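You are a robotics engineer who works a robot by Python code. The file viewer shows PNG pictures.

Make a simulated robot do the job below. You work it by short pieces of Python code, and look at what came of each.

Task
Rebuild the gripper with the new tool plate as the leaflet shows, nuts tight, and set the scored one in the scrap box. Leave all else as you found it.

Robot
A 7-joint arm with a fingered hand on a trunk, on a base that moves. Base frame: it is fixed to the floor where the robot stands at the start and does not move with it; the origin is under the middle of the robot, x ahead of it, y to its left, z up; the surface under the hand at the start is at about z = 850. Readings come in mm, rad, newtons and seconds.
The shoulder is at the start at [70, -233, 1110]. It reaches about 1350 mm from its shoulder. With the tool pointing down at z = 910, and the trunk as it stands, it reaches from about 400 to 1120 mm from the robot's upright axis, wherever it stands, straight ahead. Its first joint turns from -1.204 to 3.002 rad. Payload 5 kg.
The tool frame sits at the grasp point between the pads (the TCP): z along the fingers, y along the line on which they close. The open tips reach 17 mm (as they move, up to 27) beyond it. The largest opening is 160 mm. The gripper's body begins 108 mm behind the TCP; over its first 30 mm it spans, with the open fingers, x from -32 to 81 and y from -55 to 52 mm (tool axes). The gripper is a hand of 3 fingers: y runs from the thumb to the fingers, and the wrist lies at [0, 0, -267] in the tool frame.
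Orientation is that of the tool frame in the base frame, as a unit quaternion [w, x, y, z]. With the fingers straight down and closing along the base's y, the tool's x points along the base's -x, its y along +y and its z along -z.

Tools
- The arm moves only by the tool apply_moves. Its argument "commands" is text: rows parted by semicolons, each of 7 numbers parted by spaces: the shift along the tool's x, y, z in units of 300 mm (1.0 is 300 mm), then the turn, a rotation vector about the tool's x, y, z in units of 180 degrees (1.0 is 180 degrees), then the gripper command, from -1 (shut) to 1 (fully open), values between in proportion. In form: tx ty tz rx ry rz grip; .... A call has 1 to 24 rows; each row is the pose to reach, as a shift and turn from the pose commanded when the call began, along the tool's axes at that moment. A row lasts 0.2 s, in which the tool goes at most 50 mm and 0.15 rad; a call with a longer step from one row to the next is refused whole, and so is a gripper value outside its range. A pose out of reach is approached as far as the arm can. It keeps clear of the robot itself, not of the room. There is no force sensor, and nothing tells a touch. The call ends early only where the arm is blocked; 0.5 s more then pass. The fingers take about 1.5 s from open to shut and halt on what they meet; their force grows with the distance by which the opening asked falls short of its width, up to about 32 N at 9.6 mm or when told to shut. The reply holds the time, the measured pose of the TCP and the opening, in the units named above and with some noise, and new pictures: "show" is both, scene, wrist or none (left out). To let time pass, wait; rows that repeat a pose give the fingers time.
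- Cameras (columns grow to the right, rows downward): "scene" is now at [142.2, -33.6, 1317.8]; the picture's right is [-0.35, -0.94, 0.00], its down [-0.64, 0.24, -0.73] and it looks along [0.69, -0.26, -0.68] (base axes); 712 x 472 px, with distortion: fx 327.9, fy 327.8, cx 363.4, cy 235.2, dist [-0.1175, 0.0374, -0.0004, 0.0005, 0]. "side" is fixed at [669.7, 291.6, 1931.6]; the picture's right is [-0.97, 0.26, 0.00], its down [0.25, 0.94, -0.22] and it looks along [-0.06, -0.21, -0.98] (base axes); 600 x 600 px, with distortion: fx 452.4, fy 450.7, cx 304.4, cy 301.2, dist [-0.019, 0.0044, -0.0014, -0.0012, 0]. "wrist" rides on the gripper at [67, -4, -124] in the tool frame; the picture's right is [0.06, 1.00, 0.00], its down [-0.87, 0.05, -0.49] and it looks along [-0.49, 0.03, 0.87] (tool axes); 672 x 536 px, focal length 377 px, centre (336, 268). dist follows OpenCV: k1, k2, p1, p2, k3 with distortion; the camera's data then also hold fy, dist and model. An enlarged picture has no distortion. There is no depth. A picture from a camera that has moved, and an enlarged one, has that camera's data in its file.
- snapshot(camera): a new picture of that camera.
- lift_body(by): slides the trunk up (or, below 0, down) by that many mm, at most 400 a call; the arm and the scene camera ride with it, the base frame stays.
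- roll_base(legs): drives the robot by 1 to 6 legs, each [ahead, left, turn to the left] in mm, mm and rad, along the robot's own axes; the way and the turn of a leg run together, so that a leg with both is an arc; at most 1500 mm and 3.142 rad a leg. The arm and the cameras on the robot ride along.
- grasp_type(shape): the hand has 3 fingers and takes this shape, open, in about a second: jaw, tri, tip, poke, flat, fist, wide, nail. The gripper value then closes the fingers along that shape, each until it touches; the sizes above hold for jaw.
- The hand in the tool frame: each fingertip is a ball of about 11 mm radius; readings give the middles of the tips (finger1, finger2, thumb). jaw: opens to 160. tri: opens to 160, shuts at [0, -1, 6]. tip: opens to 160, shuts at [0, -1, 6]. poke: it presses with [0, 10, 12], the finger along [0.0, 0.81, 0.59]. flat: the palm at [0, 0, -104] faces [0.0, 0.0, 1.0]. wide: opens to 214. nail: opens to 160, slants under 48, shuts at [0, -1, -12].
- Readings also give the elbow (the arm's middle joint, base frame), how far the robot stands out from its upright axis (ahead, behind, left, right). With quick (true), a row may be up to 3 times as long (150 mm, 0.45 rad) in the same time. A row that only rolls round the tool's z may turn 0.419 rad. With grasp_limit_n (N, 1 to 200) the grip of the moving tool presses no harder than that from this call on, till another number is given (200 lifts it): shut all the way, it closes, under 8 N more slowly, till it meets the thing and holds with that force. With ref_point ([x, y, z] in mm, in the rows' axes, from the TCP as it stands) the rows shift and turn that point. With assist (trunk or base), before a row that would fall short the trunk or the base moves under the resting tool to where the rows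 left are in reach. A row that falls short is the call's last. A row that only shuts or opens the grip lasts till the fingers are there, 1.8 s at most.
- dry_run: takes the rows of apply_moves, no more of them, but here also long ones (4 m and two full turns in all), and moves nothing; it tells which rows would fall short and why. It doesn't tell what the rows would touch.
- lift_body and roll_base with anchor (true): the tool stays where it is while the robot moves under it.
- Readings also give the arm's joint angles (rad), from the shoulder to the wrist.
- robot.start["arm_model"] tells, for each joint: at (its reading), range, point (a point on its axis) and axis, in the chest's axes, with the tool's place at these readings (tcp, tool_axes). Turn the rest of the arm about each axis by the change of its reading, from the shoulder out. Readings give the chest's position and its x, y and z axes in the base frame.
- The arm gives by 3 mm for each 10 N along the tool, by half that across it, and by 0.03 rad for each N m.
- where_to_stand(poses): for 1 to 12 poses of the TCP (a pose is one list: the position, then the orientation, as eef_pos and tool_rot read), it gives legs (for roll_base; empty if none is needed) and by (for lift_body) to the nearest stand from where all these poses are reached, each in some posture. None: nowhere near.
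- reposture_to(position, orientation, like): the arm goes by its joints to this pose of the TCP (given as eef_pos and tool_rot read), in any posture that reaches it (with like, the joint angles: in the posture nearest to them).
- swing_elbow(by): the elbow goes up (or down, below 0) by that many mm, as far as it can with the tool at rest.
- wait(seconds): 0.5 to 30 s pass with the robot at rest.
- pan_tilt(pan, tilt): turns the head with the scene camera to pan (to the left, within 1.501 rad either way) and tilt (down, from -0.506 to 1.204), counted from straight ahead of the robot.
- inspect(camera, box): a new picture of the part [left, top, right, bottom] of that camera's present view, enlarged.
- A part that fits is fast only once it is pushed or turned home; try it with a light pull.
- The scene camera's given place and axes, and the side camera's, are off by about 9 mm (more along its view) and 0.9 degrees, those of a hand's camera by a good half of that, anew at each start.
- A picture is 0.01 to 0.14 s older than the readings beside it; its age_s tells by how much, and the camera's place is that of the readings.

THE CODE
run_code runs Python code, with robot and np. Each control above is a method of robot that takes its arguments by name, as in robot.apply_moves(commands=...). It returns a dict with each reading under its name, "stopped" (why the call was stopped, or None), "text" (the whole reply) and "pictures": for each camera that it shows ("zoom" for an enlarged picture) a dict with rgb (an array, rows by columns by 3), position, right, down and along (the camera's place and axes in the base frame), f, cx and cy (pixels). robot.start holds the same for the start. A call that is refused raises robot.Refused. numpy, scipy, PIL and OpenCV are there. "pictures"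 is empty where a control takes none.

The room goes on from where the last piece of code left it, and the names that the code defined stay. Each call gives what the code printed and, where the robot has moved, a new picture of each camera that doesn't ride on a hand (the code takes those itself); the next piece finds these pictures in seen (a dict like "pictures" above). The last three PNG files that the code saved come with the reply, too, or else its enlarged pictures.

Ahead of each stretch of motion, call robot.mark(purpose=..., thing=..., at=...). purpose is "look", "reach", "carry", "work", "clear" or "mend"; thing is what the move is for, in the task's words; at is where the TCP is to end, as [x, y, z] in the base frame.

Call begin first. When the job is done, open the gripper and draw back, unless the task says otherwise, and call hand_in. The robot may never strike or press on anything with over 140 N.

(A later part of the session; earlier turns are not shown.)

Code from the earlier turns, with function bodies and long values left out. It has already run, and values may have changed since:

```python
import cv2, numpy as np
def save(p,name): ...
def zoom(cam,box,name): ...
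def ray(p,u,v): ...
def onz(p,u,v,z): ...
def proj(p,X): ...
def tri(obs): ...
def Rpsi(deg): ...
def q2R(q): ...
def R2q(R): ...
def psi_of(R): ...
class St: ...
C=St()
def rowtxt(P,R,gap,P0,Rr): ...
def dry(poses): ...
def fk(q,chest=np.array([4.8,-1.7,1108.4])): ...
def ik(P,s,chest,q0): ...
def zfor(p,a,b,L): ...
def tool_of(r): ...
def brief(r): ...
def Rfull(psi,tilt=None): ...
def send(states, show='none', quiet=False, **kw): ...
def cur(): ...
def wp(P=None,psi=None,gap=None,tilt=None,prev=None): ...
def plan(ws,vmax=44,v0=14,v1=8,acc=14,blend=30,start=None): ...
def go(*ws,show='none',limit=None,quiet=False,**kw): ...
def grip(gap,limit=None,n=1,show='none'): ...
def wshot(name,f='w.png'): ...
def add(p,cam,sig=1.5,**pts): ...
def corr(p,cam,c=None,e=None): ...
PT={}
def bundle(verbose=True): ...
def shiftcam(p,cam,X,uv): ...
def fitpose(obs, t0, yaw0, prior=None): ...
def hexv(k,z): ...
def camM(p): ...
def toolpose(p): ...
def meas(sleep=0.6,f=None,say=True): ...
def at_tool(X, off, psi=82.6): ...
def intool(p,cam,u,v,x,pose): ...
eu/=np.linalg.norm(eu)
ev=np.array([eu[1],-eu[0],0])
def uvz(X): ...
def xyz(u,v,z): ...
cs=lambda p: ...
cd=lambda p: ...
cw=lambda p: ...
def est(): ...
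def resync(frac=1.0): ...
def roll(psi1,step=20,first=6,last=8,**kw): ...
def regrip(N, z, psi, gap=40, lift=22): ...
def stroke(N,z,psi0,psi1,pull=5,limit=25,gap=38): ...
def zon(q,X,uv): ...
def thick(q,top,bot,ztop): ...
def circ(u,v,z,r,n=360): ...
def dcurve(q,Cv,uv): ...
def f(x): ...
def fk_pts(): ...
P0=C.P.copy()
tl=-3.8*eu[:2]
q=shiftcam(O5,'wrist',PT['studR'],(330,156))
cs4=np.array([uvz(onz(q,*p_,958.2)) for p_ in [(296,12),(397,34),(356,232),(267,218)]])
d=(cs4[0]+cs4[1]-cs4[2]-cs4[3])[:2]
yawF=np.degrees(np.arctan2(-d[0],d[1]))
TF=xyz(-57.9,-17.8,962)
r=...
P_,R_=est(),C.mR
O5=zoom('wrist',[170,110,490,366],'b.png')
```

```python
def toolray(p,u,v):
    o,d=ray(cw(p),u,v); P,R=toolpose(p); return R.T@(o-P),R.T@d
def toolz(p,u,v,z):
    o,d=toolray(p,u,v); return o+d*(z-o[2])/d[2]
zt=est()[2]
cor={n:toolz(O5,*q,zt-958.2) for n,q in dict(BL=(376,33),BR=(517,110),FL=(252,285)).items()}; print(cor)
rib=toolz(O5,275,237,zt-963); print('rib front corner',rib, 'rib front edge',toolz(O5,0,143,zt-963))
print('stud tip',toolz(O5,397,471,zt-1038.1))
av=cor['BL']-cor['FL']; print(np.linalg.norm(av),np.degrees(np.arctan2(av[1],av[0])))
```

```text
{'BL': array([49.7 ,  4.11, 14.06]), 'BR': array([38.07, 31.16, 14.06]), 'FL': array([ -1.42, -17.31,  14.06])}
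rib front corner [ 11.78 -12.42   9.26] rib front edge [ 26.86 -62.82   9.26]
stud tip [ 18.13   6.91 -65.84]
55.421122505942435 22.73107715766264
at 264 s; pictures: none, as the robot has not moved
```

```python
TF=C.P+0.7*eu+2.3*ev; TF[2]=963.3
r=go(dict(P=TF),v0=4,v1=2,acc=2); meas(); print(uvz(est()))
r=grip(0,limit=22); meas(1.0); print(uvz(est()))
O5=zoom('wrist',[170,110,490,366],'b.png')
O6=zoom('scene',[200,145,290,205],'c.png')
```

```text
t 265.8 P [425.7 -45.4 965. ] err [-0.72  1.83  1.7 ] psi -171.05 tilt [-0.1  -0.24] gap 51.4 tips [[15.0, 37.4, 6.7], [-14.6, 37.3, 6.5], [-0.5, -38.2, 4.7]] q [2.412, 0.209, -2.091, 2.063, -0.908, 0.576, -1.468] stopped None
meas [425.08 -46.46 965.77] err [-1.34  0.76  2.47] psi -170.96 tilt [-0.1  -0.05]
[-56.04 -16.68 965.38]
t 266.5 P [426.  -45.1 965.3] err [-0.42  2.13  2.  ] psi -171.05 tilt [ 0.12 -0.11] gap 39.0 tips [[15.0, 34.8, 6.9], [-14.5, 29.3, 6.1], [-0.5, -30.2, 5.1]] q [2.41, 0.213, -2.091, 2.063, -0.906, 0.574, -1.466] stopped None
meas [426.3  -47.32 965.77] err [-0.12 -0.1   2.47] psi -171.04 tilt [-0.03 -0.21]
[-56.23 -15.89 965.54]
at 266 s; pictures: scene, side, b.png, c.png
```

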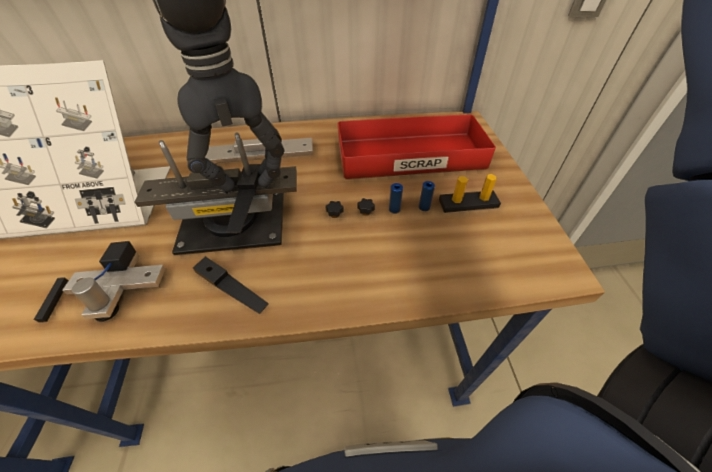

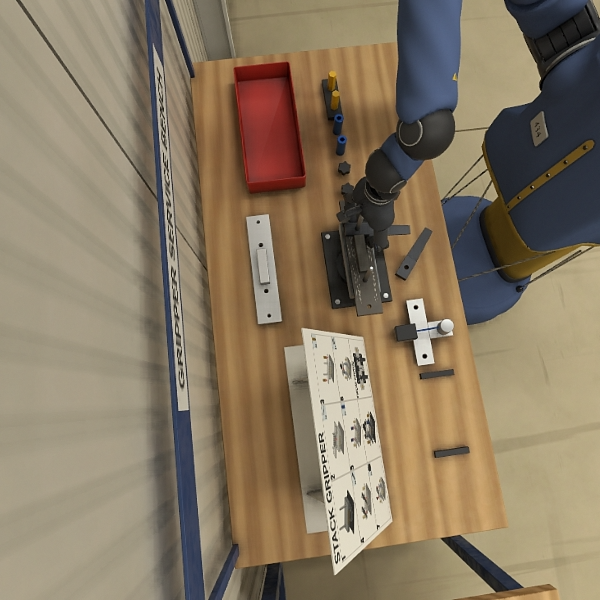

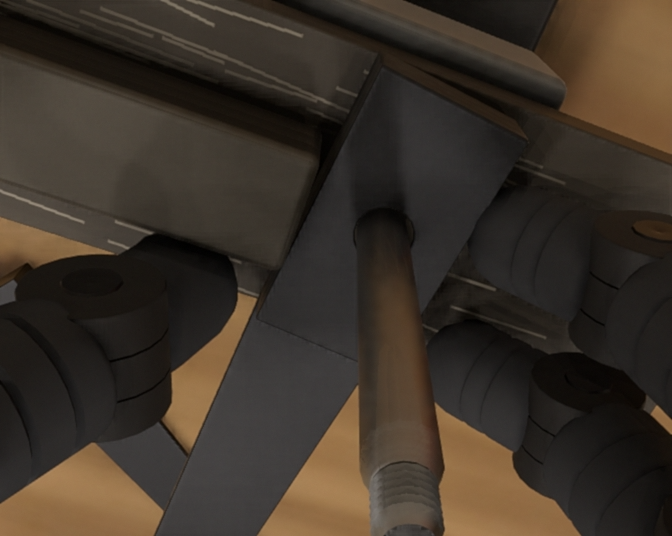

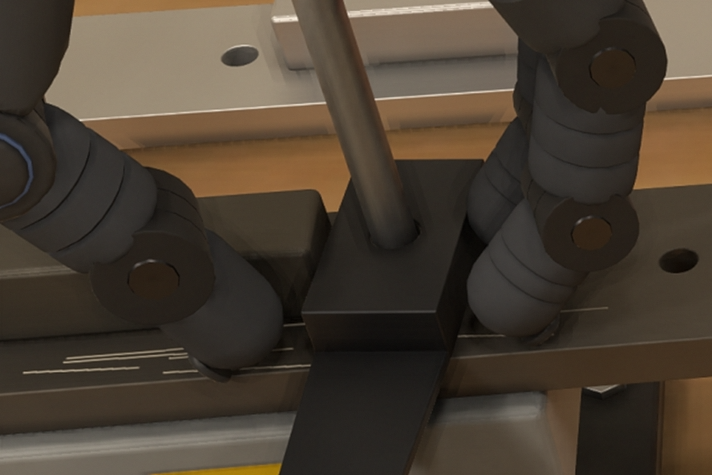

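```python
P1=C.P+[0,0,1.8]-0.5*ev-1.0*eu
r=send([wp(P1),wp(P1),wp(P1)],grasp_limit_n=200); meas(1.0); print(uvz(est()))
r=grip(0)
O5=zoom('wrist',[170,110,490,366],'b.png')
O6=zoom('scene',[200,145,290,205],'c.png')
```

```text
t 267.6 P [425.  -46.1 964.9] err [-0.8   2.06 -0.2 ] psi -170.83 tilt [-0.1  -0.24] gap 28.1 tips [[15.1, 30.7, 6.2], [-15.1, 21.6, 6.0], [0.3, -22.5, 4.3]] q [2.412, 0.211, -2.091, 2.065, -0.909, 0.578, -1.47] stopped None
meas [425.91 -47.13 966.3 ] err [0.11 1.03 1.2 ] psi -170.92 tilt [-0.25 -0.06]
[-56.71 -16.54 965.6 ]
t 267.9 P [425.  -46.1 964.9] err [-0.8   2.06 -0.2 ] psi -170.83 tilt [-0.1  -0.24] gap 27.8 tips [[15.1, 30.7, 6.2], [-15.1, 21.6, 6.0], [0.3, -22.5, 4.3]] q [2.412, 0.211, -2.091, 2.065, -0.909, 0.578, -1.47] stopped None
at 268 s; pictures: scene, side, b.png, c.png
```

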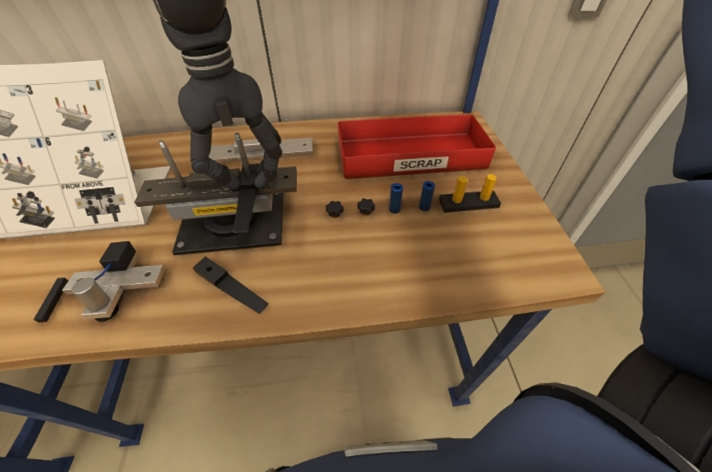

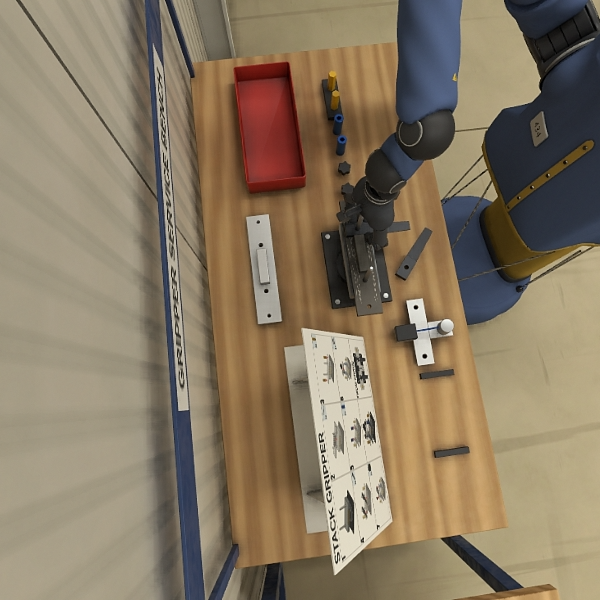

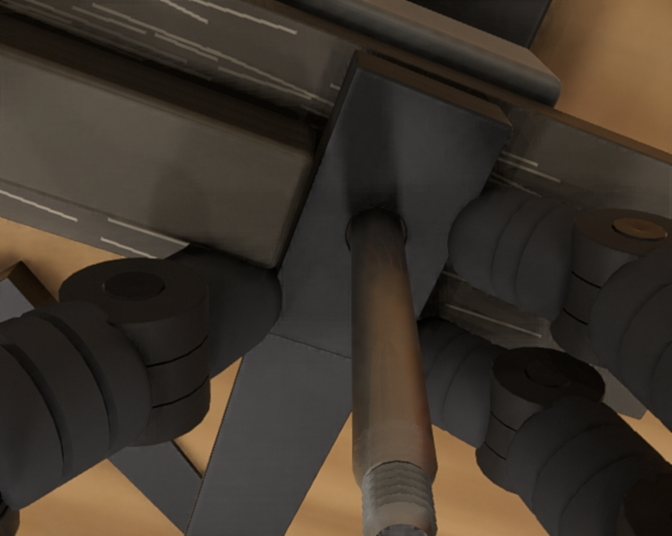

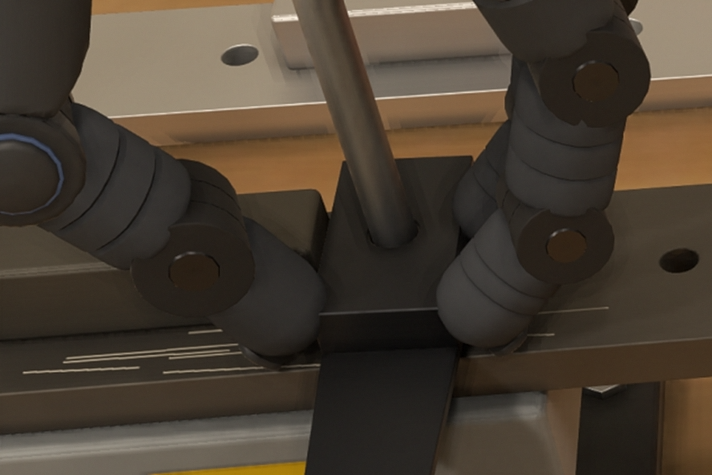

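```python
robot.mark(purpose='carry',thing='right finger',at=xyz(-147,-103,869).round().tolist())
P0=C.P.copy()
r=send([wp(P0+[0,0,d]) for d in (3,7,12,17,22)]); meas(1.5); print(uvz(est()))
O5=zoom('wrist',[170,110,490,366],'b.png')
O6=zoom('scene',[195,140,300,235],'c.png')
```

```text
t 269.3 P [426.6 -48.2 987. ] err [ 0.8  -0.04 -0.1 ] psi -170.94 tilt [ 0.02 -0.23] gap 27.8 tips [[15.1, 30.7, 6.2], [-15.1, 21.6, 6.0], [0.3, -22.5, 4.3]] q [2.442, 0.216, -2.087, 2.054, -0.911, 0.614, -1.477] stopped None
meas [425.69 -48.29 987.7 ] err [-0.11 -0.13  0.6 ] psi -170.99 tilt [-0.08 -0.2 ]
[-58.24 -15.65 987.35]
at 269 s; pictures: scene, side, b.png, c.png
```

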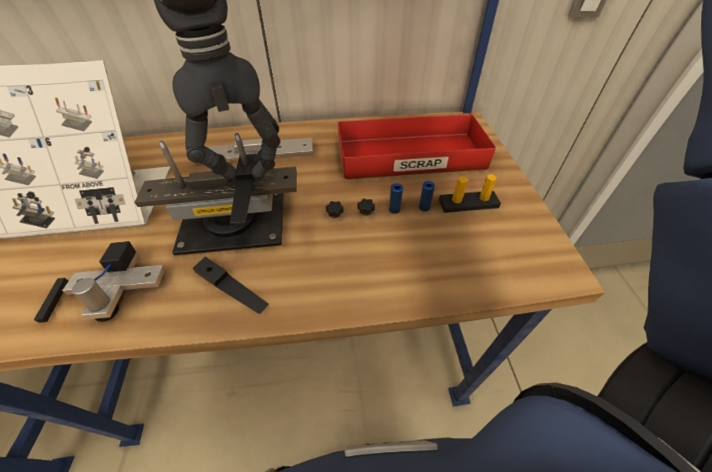

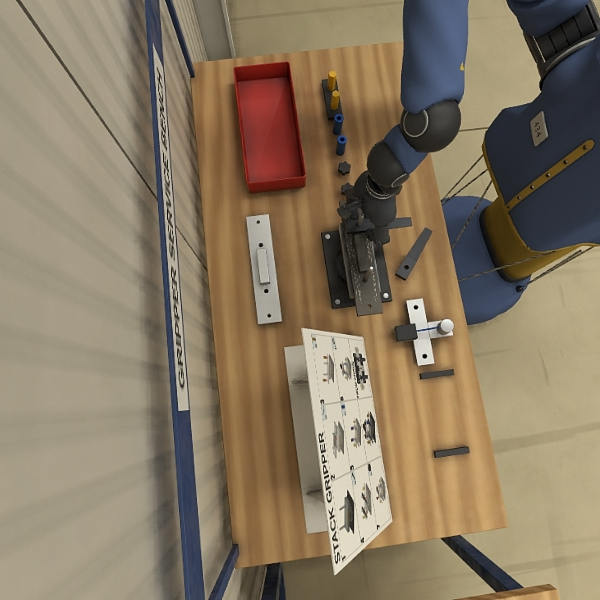

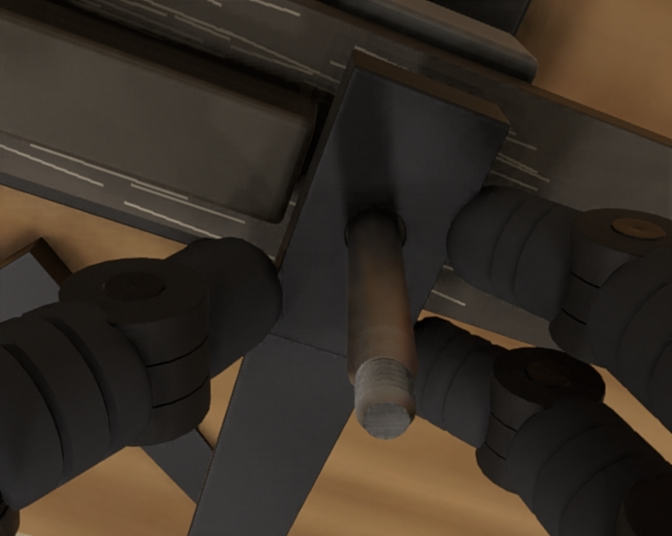

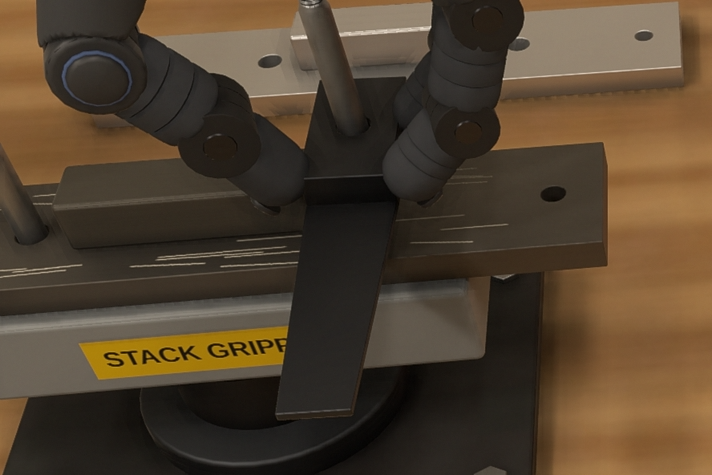

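```python
P0=C.P.copy()
r=send([wp(P0+[0,0,d]) for d in (6,15,25,35,45,53)]); meas(1.0)
O7=zoom('wrist',[170,110,490,366],'b.png')
```

```text
t 271.0 P [ 425.5  -47.2 1039.8] err [-0.3   0.96 -0.3 ] psi -170.94 tilt [-0.1  -0.24] gap 27.8 tips [[15.3, 29.7, 5.4], [-15.6, 21.8, 7.1], [0.3, -22.5, 4.3]] q [2.499, 0.23, -2.059, 2.016, -0.951, 0.707, -1.513] stopped None
meas [ 425.03  -48.58 1039.04] err [-0.77 -0.42 -1.06] psi -171.04 tilt [-0.15 -0.09]
at 271 s; pictures: scene, side, b.png
```

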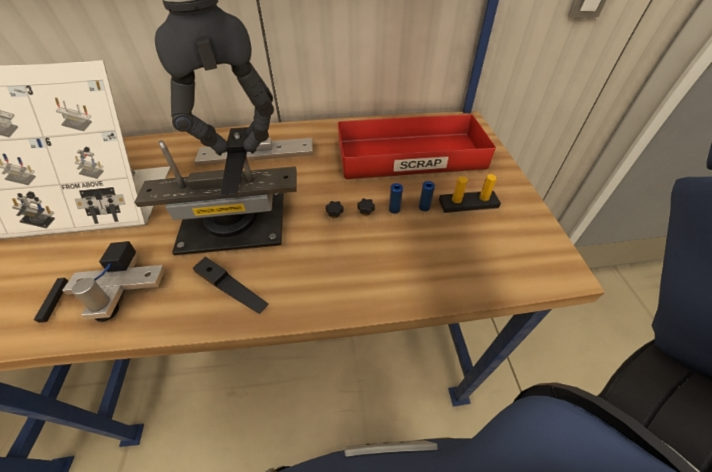

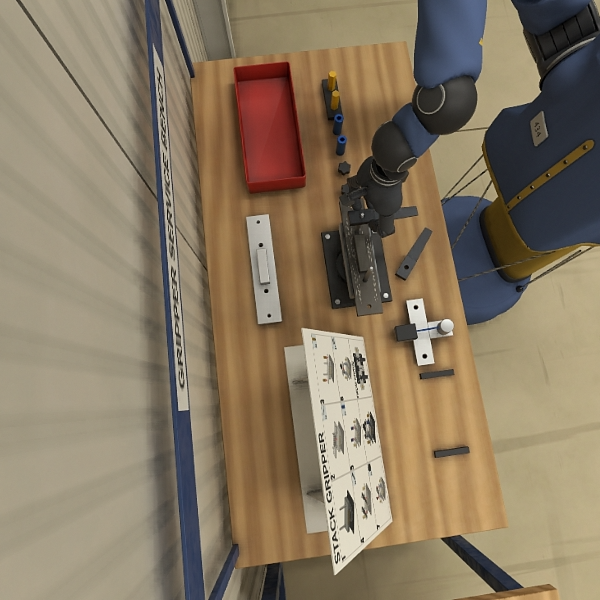

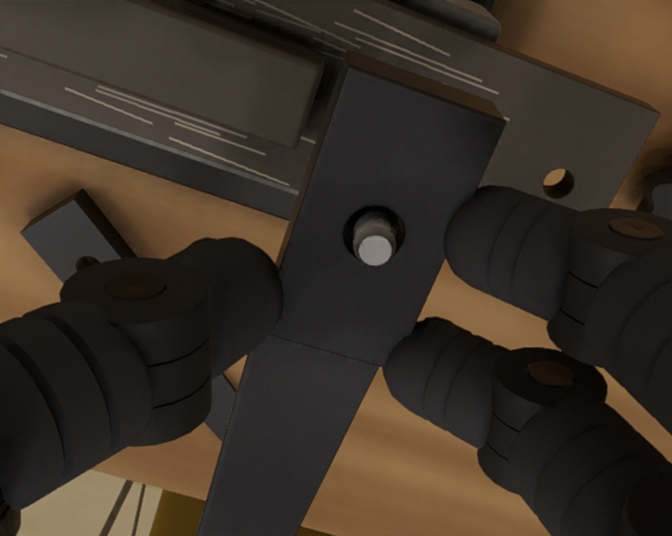

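```python
P0=C.P.copy(); T=xyz(-147,-103,869.3)
r=go(dict(P=P0+[0,0,24]),dict(P=P0+[0,0,36]),dict(P=xyz(-140,-95,1060)),dict(P=T+[0,0,100]),dict(P=T+[0,0,5]),v0=7,acc=6,vmax=32,blend=30,v1=5)
meas(0.3)
O7=zoom('wrist',[170,110,490,366],'b.png')
```

```text
t 274.4 P [ 327.8 -124.2  872.9] err [-0.69  1.32 -1.4 ] psi -170.94 tilt [-0.1  -0.24] gap 27.7 tips [[15.3, 29.7, 5.4], [-15.6, 21.8, 7.1], [0.3, -22.5, 4.3]] q [2.353, 0.309, -2.122, 2.37, -0.869, 0.333, -1.326] stopped None
meas [ 327.09 -125.08  873.49] err [-1.39  0.44 -0.81] psi -170.98 tilt [-0.08 -0.2 ]
at 274 s; pictures: scene, side, b.png
```

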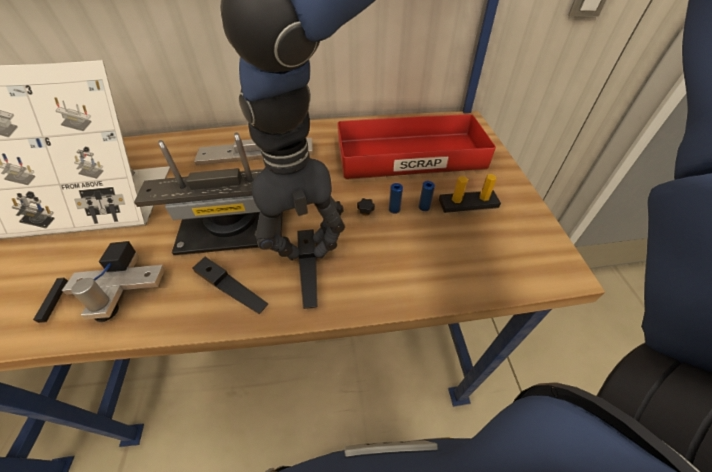

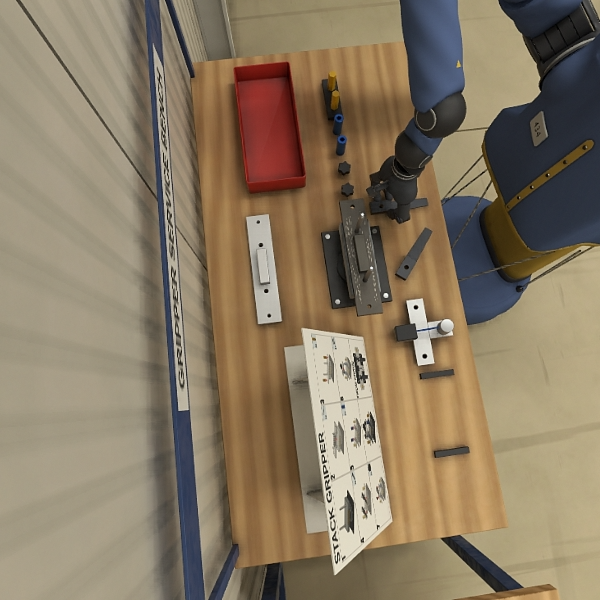

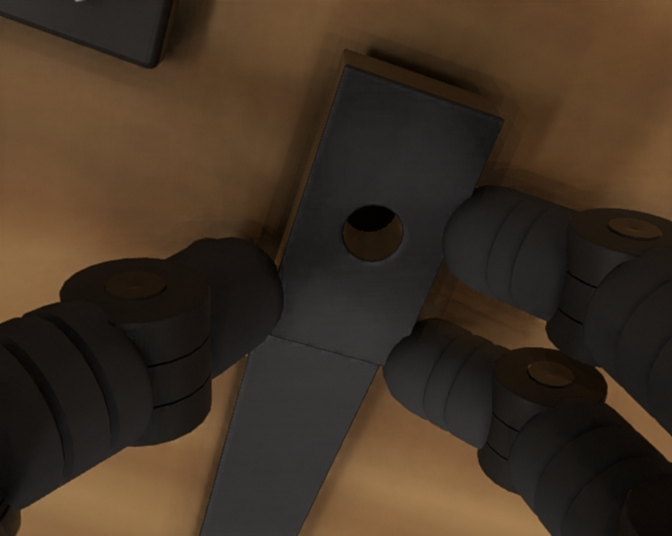

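```python
P0=C.P.copy()
r=send([wp(P0+[0,0,-d]) for d in (2.5,4.3)]); meas(0.3)
robot.mark(purpose='clear',thing='right finger',at=(P0+[0,0,60]).round().tolist())
r=grip(54)
TP=xyz(0,0,965.5)
robot.mark(purpose='reach',thing='scored plate',at=TP.round().tolist())
r=go(dict(P=C.P+[0,0,60]),dict(P=xyz(-125,-95,1075),psi=160),dict(P=TP+[0,0,125],psi=90,gap=44),dict(P=TP+[0,0,90],psi=82.9),dict(P=TP+[0,0,14]),v0=8,blend=35)
meas(f='a.png'); print(uvz(est()))
Q1=zoom('side',[215,45,325,205],'b.png')
Q2=zoom('scene',[325,95,510,200],'c.png')
```

```text
t 275.2 P [ 329.2 -124.4  868.9] err [ 0.71  1.12 -1.1 ] psi -170.94 tilt [-0.1  -0.24] gap 27.7 tips [[15.3, 29.7, 5.4], [-15.6, 21.8, 7.1], [0.3, -22.5, 4.3]] q [2.344, 0.307, -2.128, 2.37, -0.869, 0.323, -1.328] stopped None
meas [ 329.08 -124.7   868.51] err [ 0.59  0.82 -1.49] psi -170.95 tilt [-0.07 -0.1 ]
t 276.4 P [ 328.5 -124.5  870.5] err [0.01 1.02 0.5 ] psi -170.94 tilt [-0.1  -0.24] gap 54.8 tips [[14.6, 39.5, 6.0], [-15.4, 36.9, 6.6], [0.3, -38.9, 5.9]] q [2.344, 0.307, -2.126, 2.37, -0.869, 0.325, -1.328] stopped None
t 280.8 P [448.8   8.8 980.4] err [-0.07  1.18  0.9 ] psi 83.19 tilt [0. 0.] gap 45.7 tips [[15.1, 31.9, 5.9], [-15.7, 32.9, 6.5], [0.2, -34.0, 3.9]] q [2.3, 0.162, -1.946, 1.93, -1.082, 0.585, 0.325] stopped None
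meas [448.71   8.09 980.24] err [-0.16  0.47  0.74] psi 83.22 tilt [0.04 0.13]
[  0.81  -0.22 980.32]
at 281 s; pictures: scene, side, a.png, b.png, c.png
```

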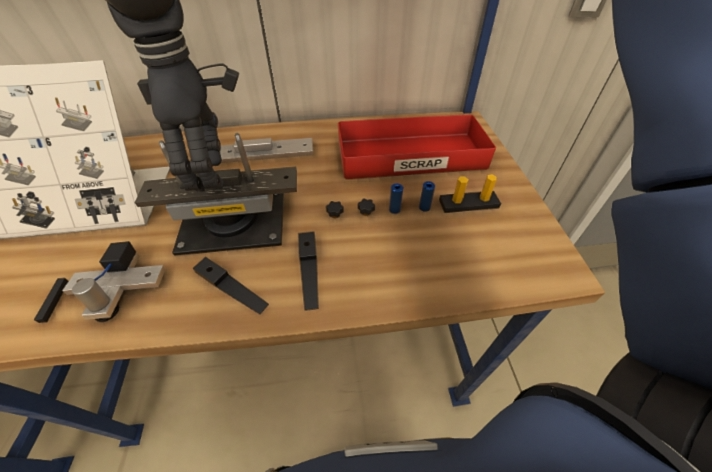

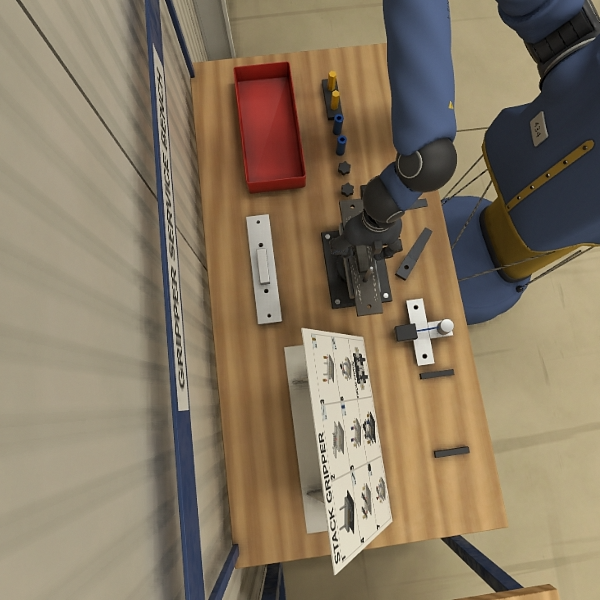

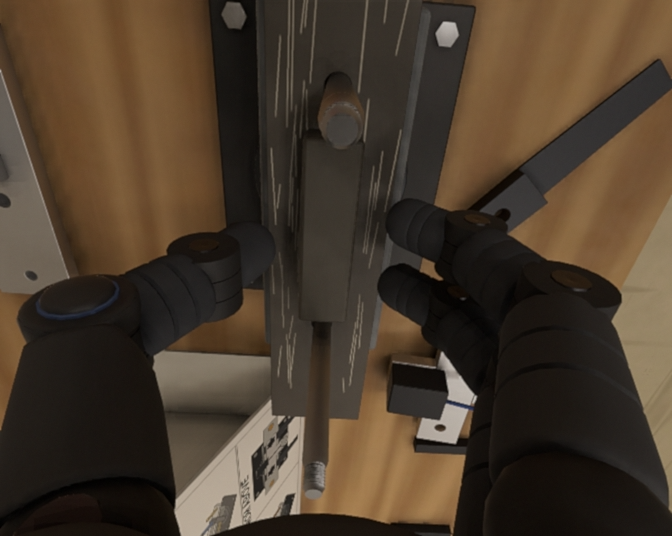

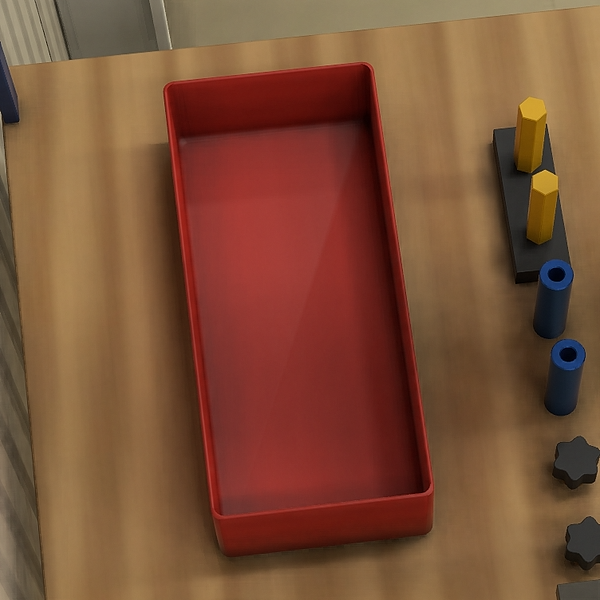

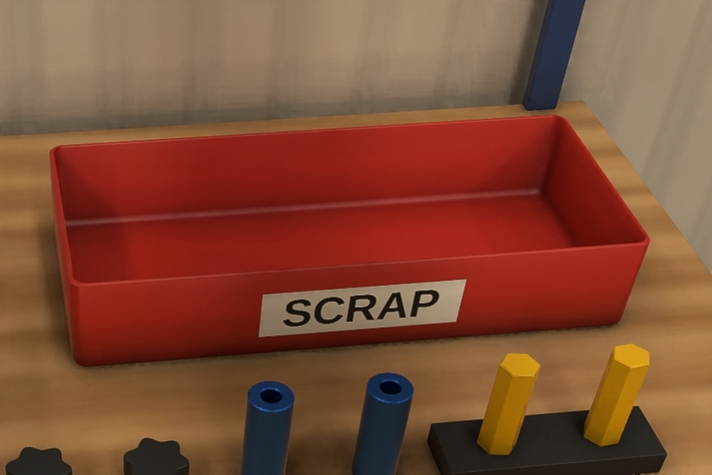

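```python
BX={}
for n,(p,q) in dict(BR=((164,83),(561,114)),FR=((373,62),(651,241)),FL=((434,493),(72,284)),BL=((213,519),(50,148)),floorBR=((180,140),(542,190))).items():
    X,e=tri([(cd(Q1),*p),(cs(Q2),*q)]); BX[n]=uvz(X); print(n,uvz(X),e)
r=go(dict(P=xyz(-0.5,0.3,965.3),gap=40),v0=6,v1=3,acc=4); meas(); print(uvz(est()))
r=grip(0,limit=200); meas(f='a.png'); print(uvz(est())); PL0=dict(P=est().copy(),pic=C.pic)
robot.mark(purpose='carry',thing='scored plate',at=xyz(-390,178,885).round().tolist())
P0=C.P.copy()
r=send([wp(P0+[0,0,d]) for d in (3,7,12,18,25)]); meas(1.0,f='b.png'); print(uvz(est()))
O6=zoom('scene',[125,125,310,240],'c.png')
```

```text
BR [-567.96  243.24  907.74] [0.2, 0.2]
FR [-566.61   94.75  908.91] [0.3, 0.3]
FL [-231.25   95.7   907.8 ] [0.2, 0.2]
BL [-231.29  243.62  906.18] [0.3, 0.3]
floorBR [-566.6   239.58  853.13] [1.4, 1.4]
t 281.8 P [449.3   7.1 965.4] err [0.19 0.01 0.1 ] psi 83.19 tilt [0. 0.] gap 35.8 tips [[14.6, 25.6, 5.0], [-15.0, 26.9, 4.5], [0.3, -25.7, 3.4]] q [2.29, 0.159, -1.96, 1.939, -1.066, 0.565, 0.333] stopped None
meas [448.2    7.13 965.31] err [-0.91  0.04  0.01] psi 83.12 tilt [0.01 0.05]
[ -0.52  -0.06 965.36]
t 283.8 P [448.6   6.7 965.9] err [-0.51 -0.39  0.6 ] psi 83.19 tilt [-0.08  0.09] gap 19.8 tips [[14.5, 19.3, 6.4], [-15.0, 18.3, 5.7], [-0.5, -21.3, 4.1]] q [2.288, 0.161, -1.96, 1.939, -1.066, 0.567, 0.332] stopped None
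meas [448.82   7.52 964.54] err [-0.29  0.44 -0.76] psi 83.24 tilt [-0.04  0.26]
[ -0.52  -0.1  965.22]
t 285.2 P [447.9   6.7 992.7] err [-1.21 -0.39  2.4 ] psi 83.19 tilt [0. 0.] gap 19.8 tips [[14.5, 19.3, 6.4], [-15.0, 18.3, 5.7], [-0.5, -21.3, 4.1]] q [2.316, 0.168, -1.943, 1.923, -1.087, 0.607, 0.316] stopped None
meas [448.69   6.51 992.44] err [-0.42 -0.57  2.14] psi 83.20 tilt [0.05 0.24]
[ -1.08  -0.45 992.57]
at 285 s; pictures: scene, side, a.png, b.png, c.png
```

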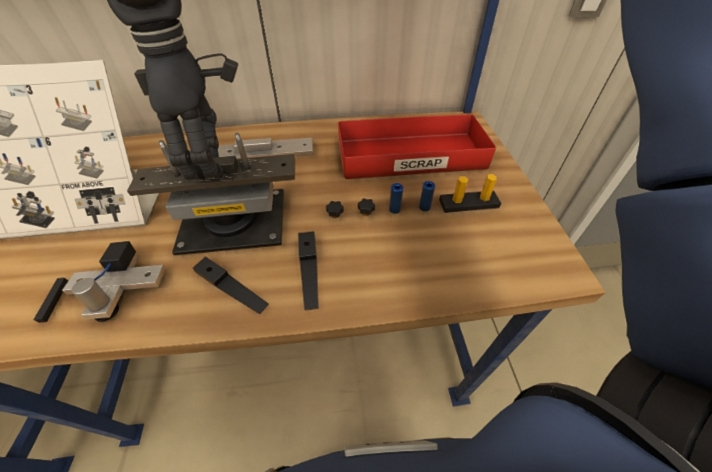

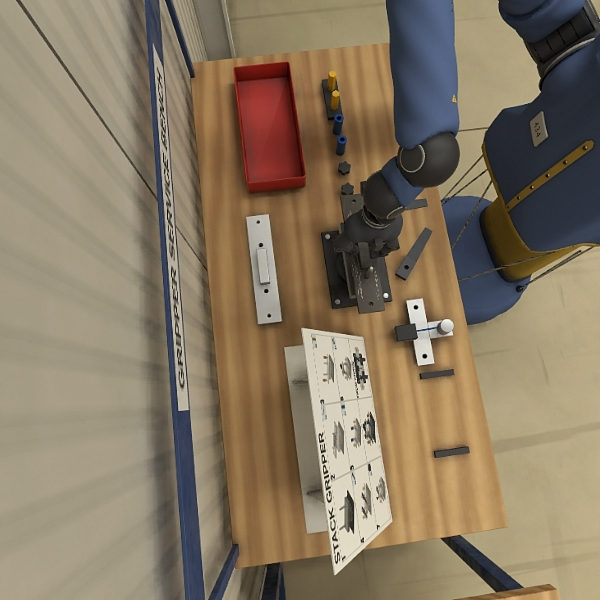

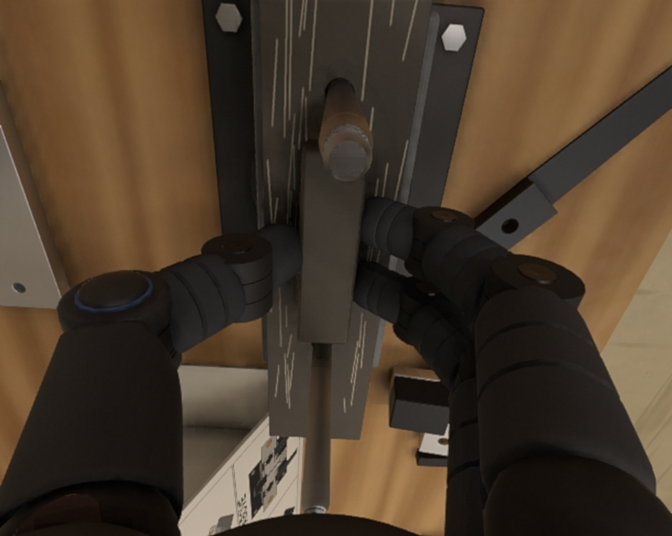

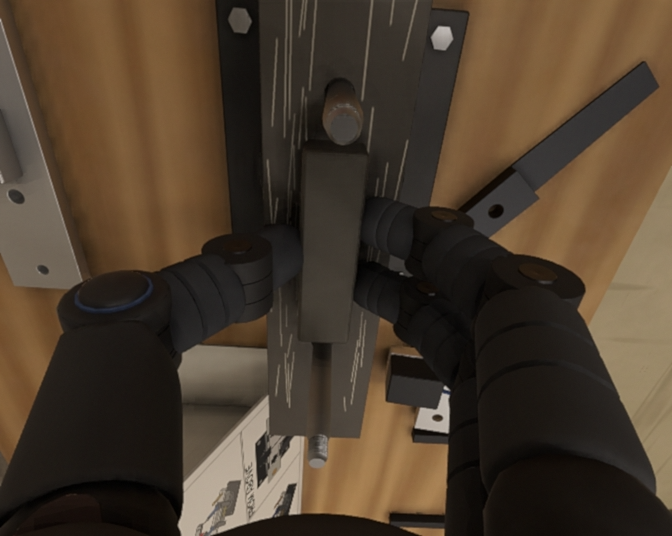

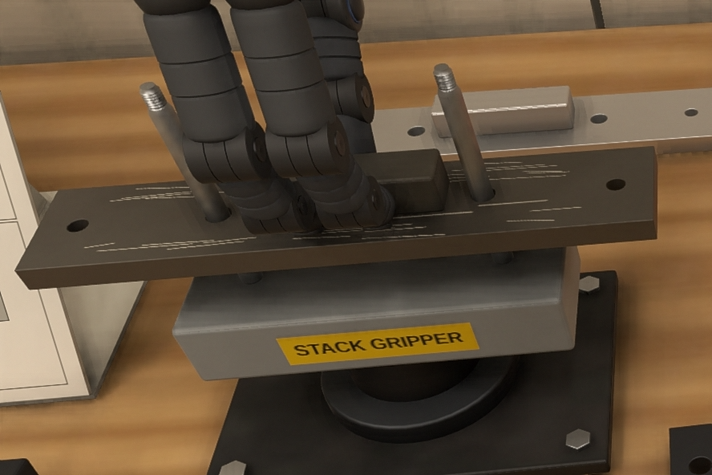

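```python
P0=C.P.copy(); T=xyz(-399,169,883)
print(dry([(xyz(-200,120,1085),82.9),(T+[0,0,120],82.9),(T,82.9)]))
st=plan([dict(P=P0+[0,0,86])],v0=7,acc=5,vmax=16,v1=16)
st+=plan([dict(P=P0+[0,0,110]),dict(P=xyz(-200,125,1090)),dict(P=T+[0,0,130]),dict(P=T+[0,0,7])],v0=16,acc=8,vmax=40,blend=50,v1=6,start=st[-1])
r=send(st); meas(f='b.png'); print(uvz(est()))
Q1=zoom('side',[215,45,325,205],'a.png')
```

```text
every row is in reach
fingertips at the last pose, as now bent (base frame): [[548.0, -421.0, 878.0], [551.0, -391.0, 878.0], [589.0, -411.0, 880.0]]
t 291.0 P [ 566.7 -407.3  892.9] err [-0.54  1.92  2.9 ] psi 83.19 tilt [-0.16  0.01] gap 19.8 tips [[14.5, 19.3, 6.4], [-15.0, 18.3, 5.7], [-0.5, -21.3, 4.1]] q [2.271, 0.716, -2.286, 1.902, -1.206, 0.405, -0.377] stopped None
meas [ 568.25 -408.14  892.57] err [1.01 1.08 2.57] psi 83.20 tilt [-0.02  0.08]
[-397.49  169.05  892.73]
at 291 s; pictures: scene, side, b.png, a.png
```

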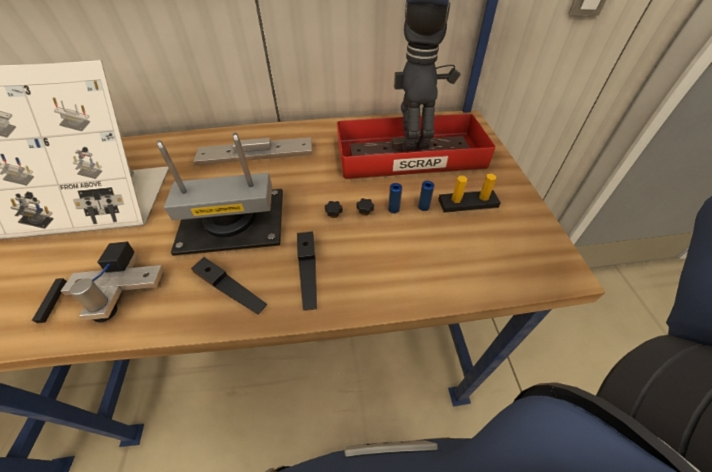

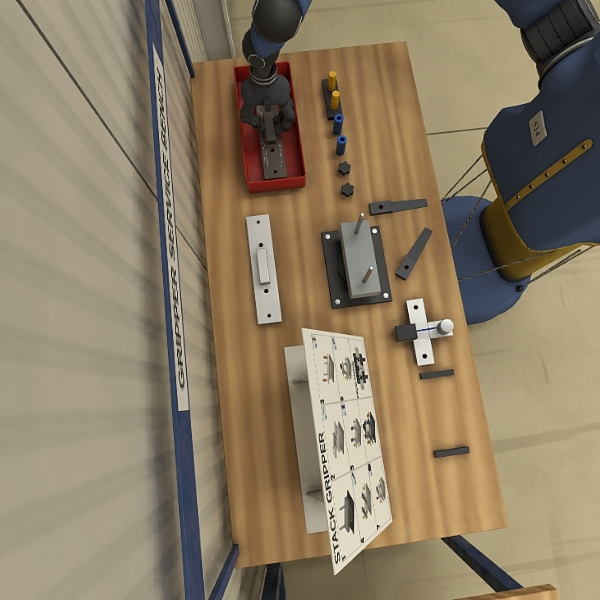

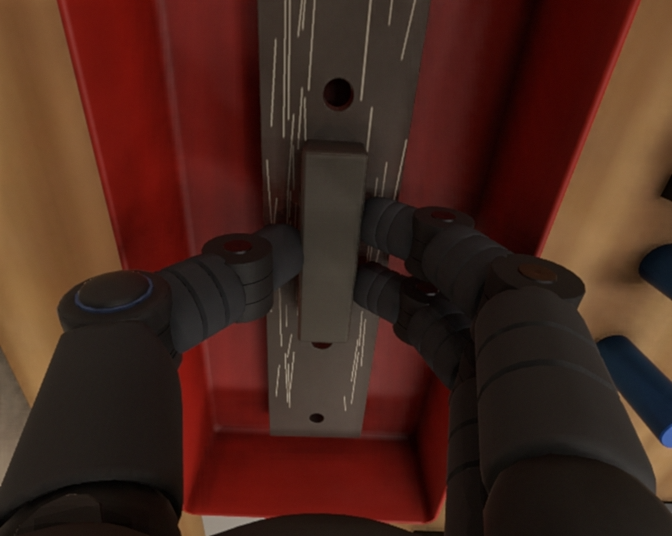

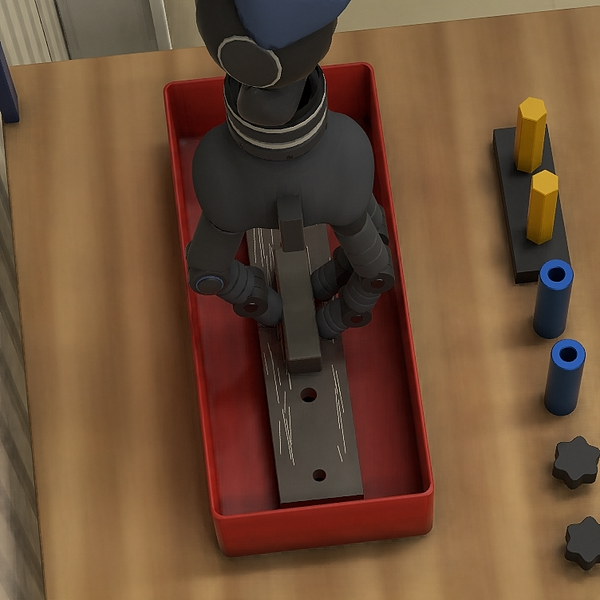

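```python
P0=C.P.copy()
r=send([wp(P0+[0,0,-d]) for d in (4,7.5,10,11.5)]); meas(f='b.png'); print(uvz(est()))
R1=zoom('side',[310,195,430,315],'a.png')
R2=zoom('scene',[145,115,325,240],'c.png')
```

```text
t 292.2 P [ 567.3 -407.8  884.2] err [0.06 1.42 5.7 ] psi 83.19 tilt [-0.16  0.01] gap 20.0 tips [[14.5, 19.3, 6.4], [-15.0, 18.3, 5.7], [-0.5, -21.3, 4.1]] q [2.258, 0.721, -2.286, 1.904, -1.201, 0.393, -0.377] stopped None
meas [ 567.31 -406.2   883.49] err [0.07 3.02 4.99] psi 83.24 tilt [-0.    0.12]
[-396.79  168.79  883.84]
at 292 s; pictures: scene, side, b.png, a.png, c.png
```

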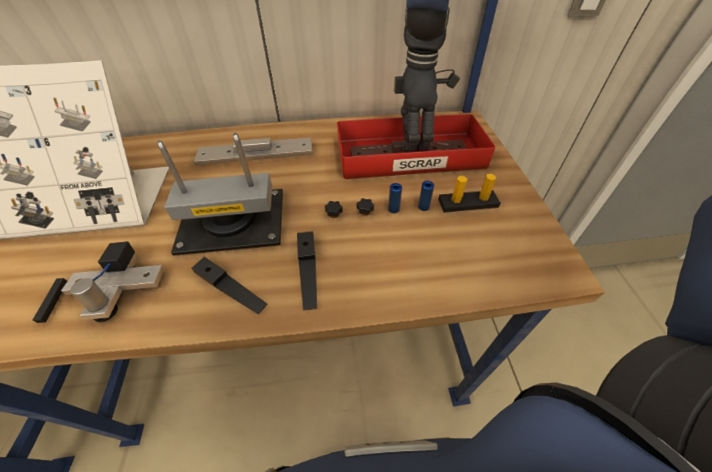

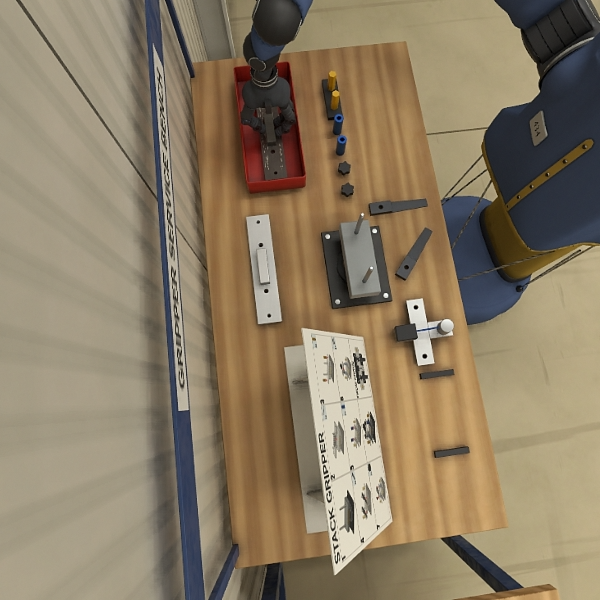

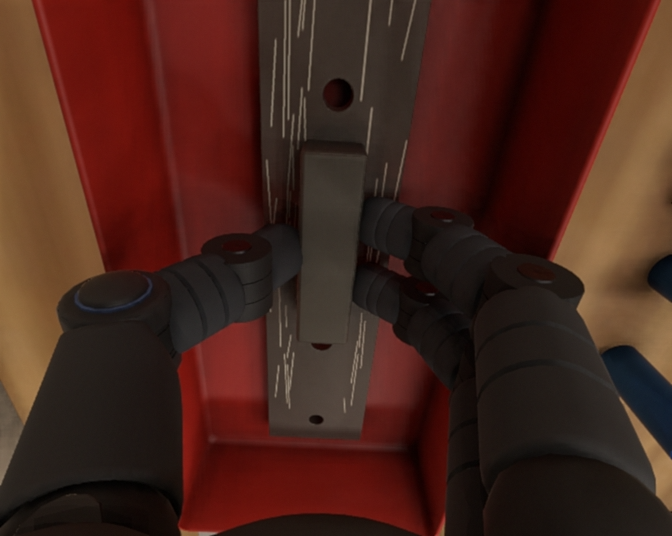

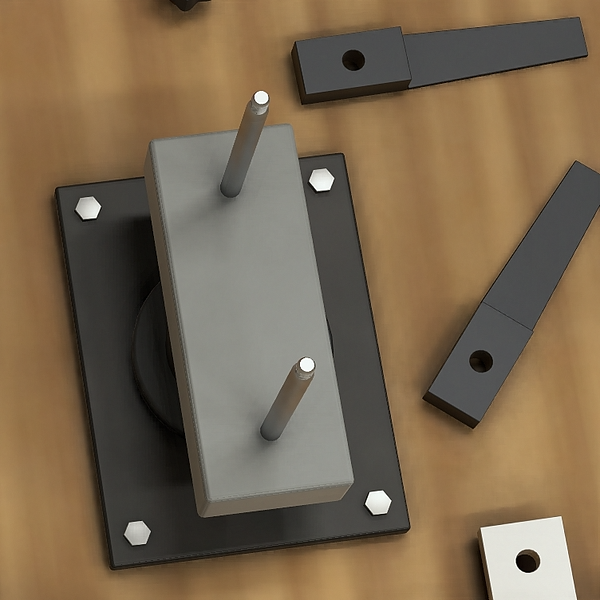

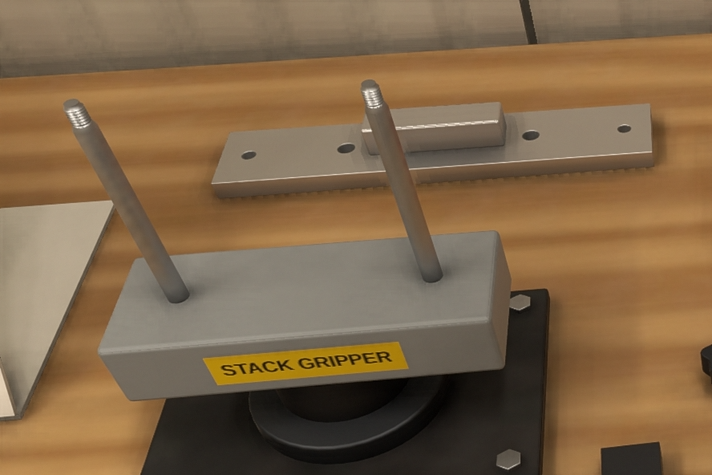

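```python
robot.mark(purpose='clear',thing='scored plate',at=(C.P+[0,0,80]).round().tolist())
r=grip(42)
TN=(PT['nsL']+PT['nsR'])/2; TN[2]=879.9; d=PT['nhL']-PT['nhR']; print(TN,np.degrees(np.arctan2(d[1],d[0])))
robot.mark(purpose='reach',thing='new plate',at=TN.round().tolist())
r=go(dict(P=C.P+[0,0,95]),dict(P=TN+[-8,-70,95]),dict(P=TN+[0,0,70],psi=82.7),dict(P=TN+[0,0,22]),v0=8,blend=35)
meas(f='a.png'); print(est()-TN)
U1=zoom('wrist',[250,10,430,154],'b.png')
U2=zoom('wrist',[240,270,420,414],'c.png')
print(proj(cw(U1),PT['nsR']),proj(cw(U2),[PT['nsL'],PT['nhL']]))
```

```text
t 293.8 P [ 567.9 -407.6  881.3] err [0.66 1.62 2.8 ] psi 83.19 tilt [-0.16  0.01] gap 43.2 tips [[15.0, 32.4, 6.4], [-15.2, 33.5, 6.0], [0.9, -32.1, 5.0]] q [2.255, 0.721, -2.286, 1.906, -1.197, 0.387, -0.375] stopped None
[673.19 -45.19 879.9 ] 82.88988192417337
t 297.8 P [675.  -43.3 903. ] err [1.81 1.89 1.1 ] psi 82.78 tilt [-0.01 -0.16] gap 42.9 tips [[14.5, 30.6, 6.2], [-15.3, 30.9, 5.7], [0.9, -32.1, 5.0]] q [2.087, 0.122, -2.1, 1.45, -1.176, 0.553, -0.14] stopped None
meas [673.89 -42.1  904.03] err [0.7  3.09 2.13] psi 82.74 tilt [ 0.1  -0.06]
[ 1.25  2.49 23.61]
[338.63 253.74] [[319.78 145.59]
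 [303.15 426.33]]
at 298 s; pictures: scene, side, a.png, b.png, c.png
```

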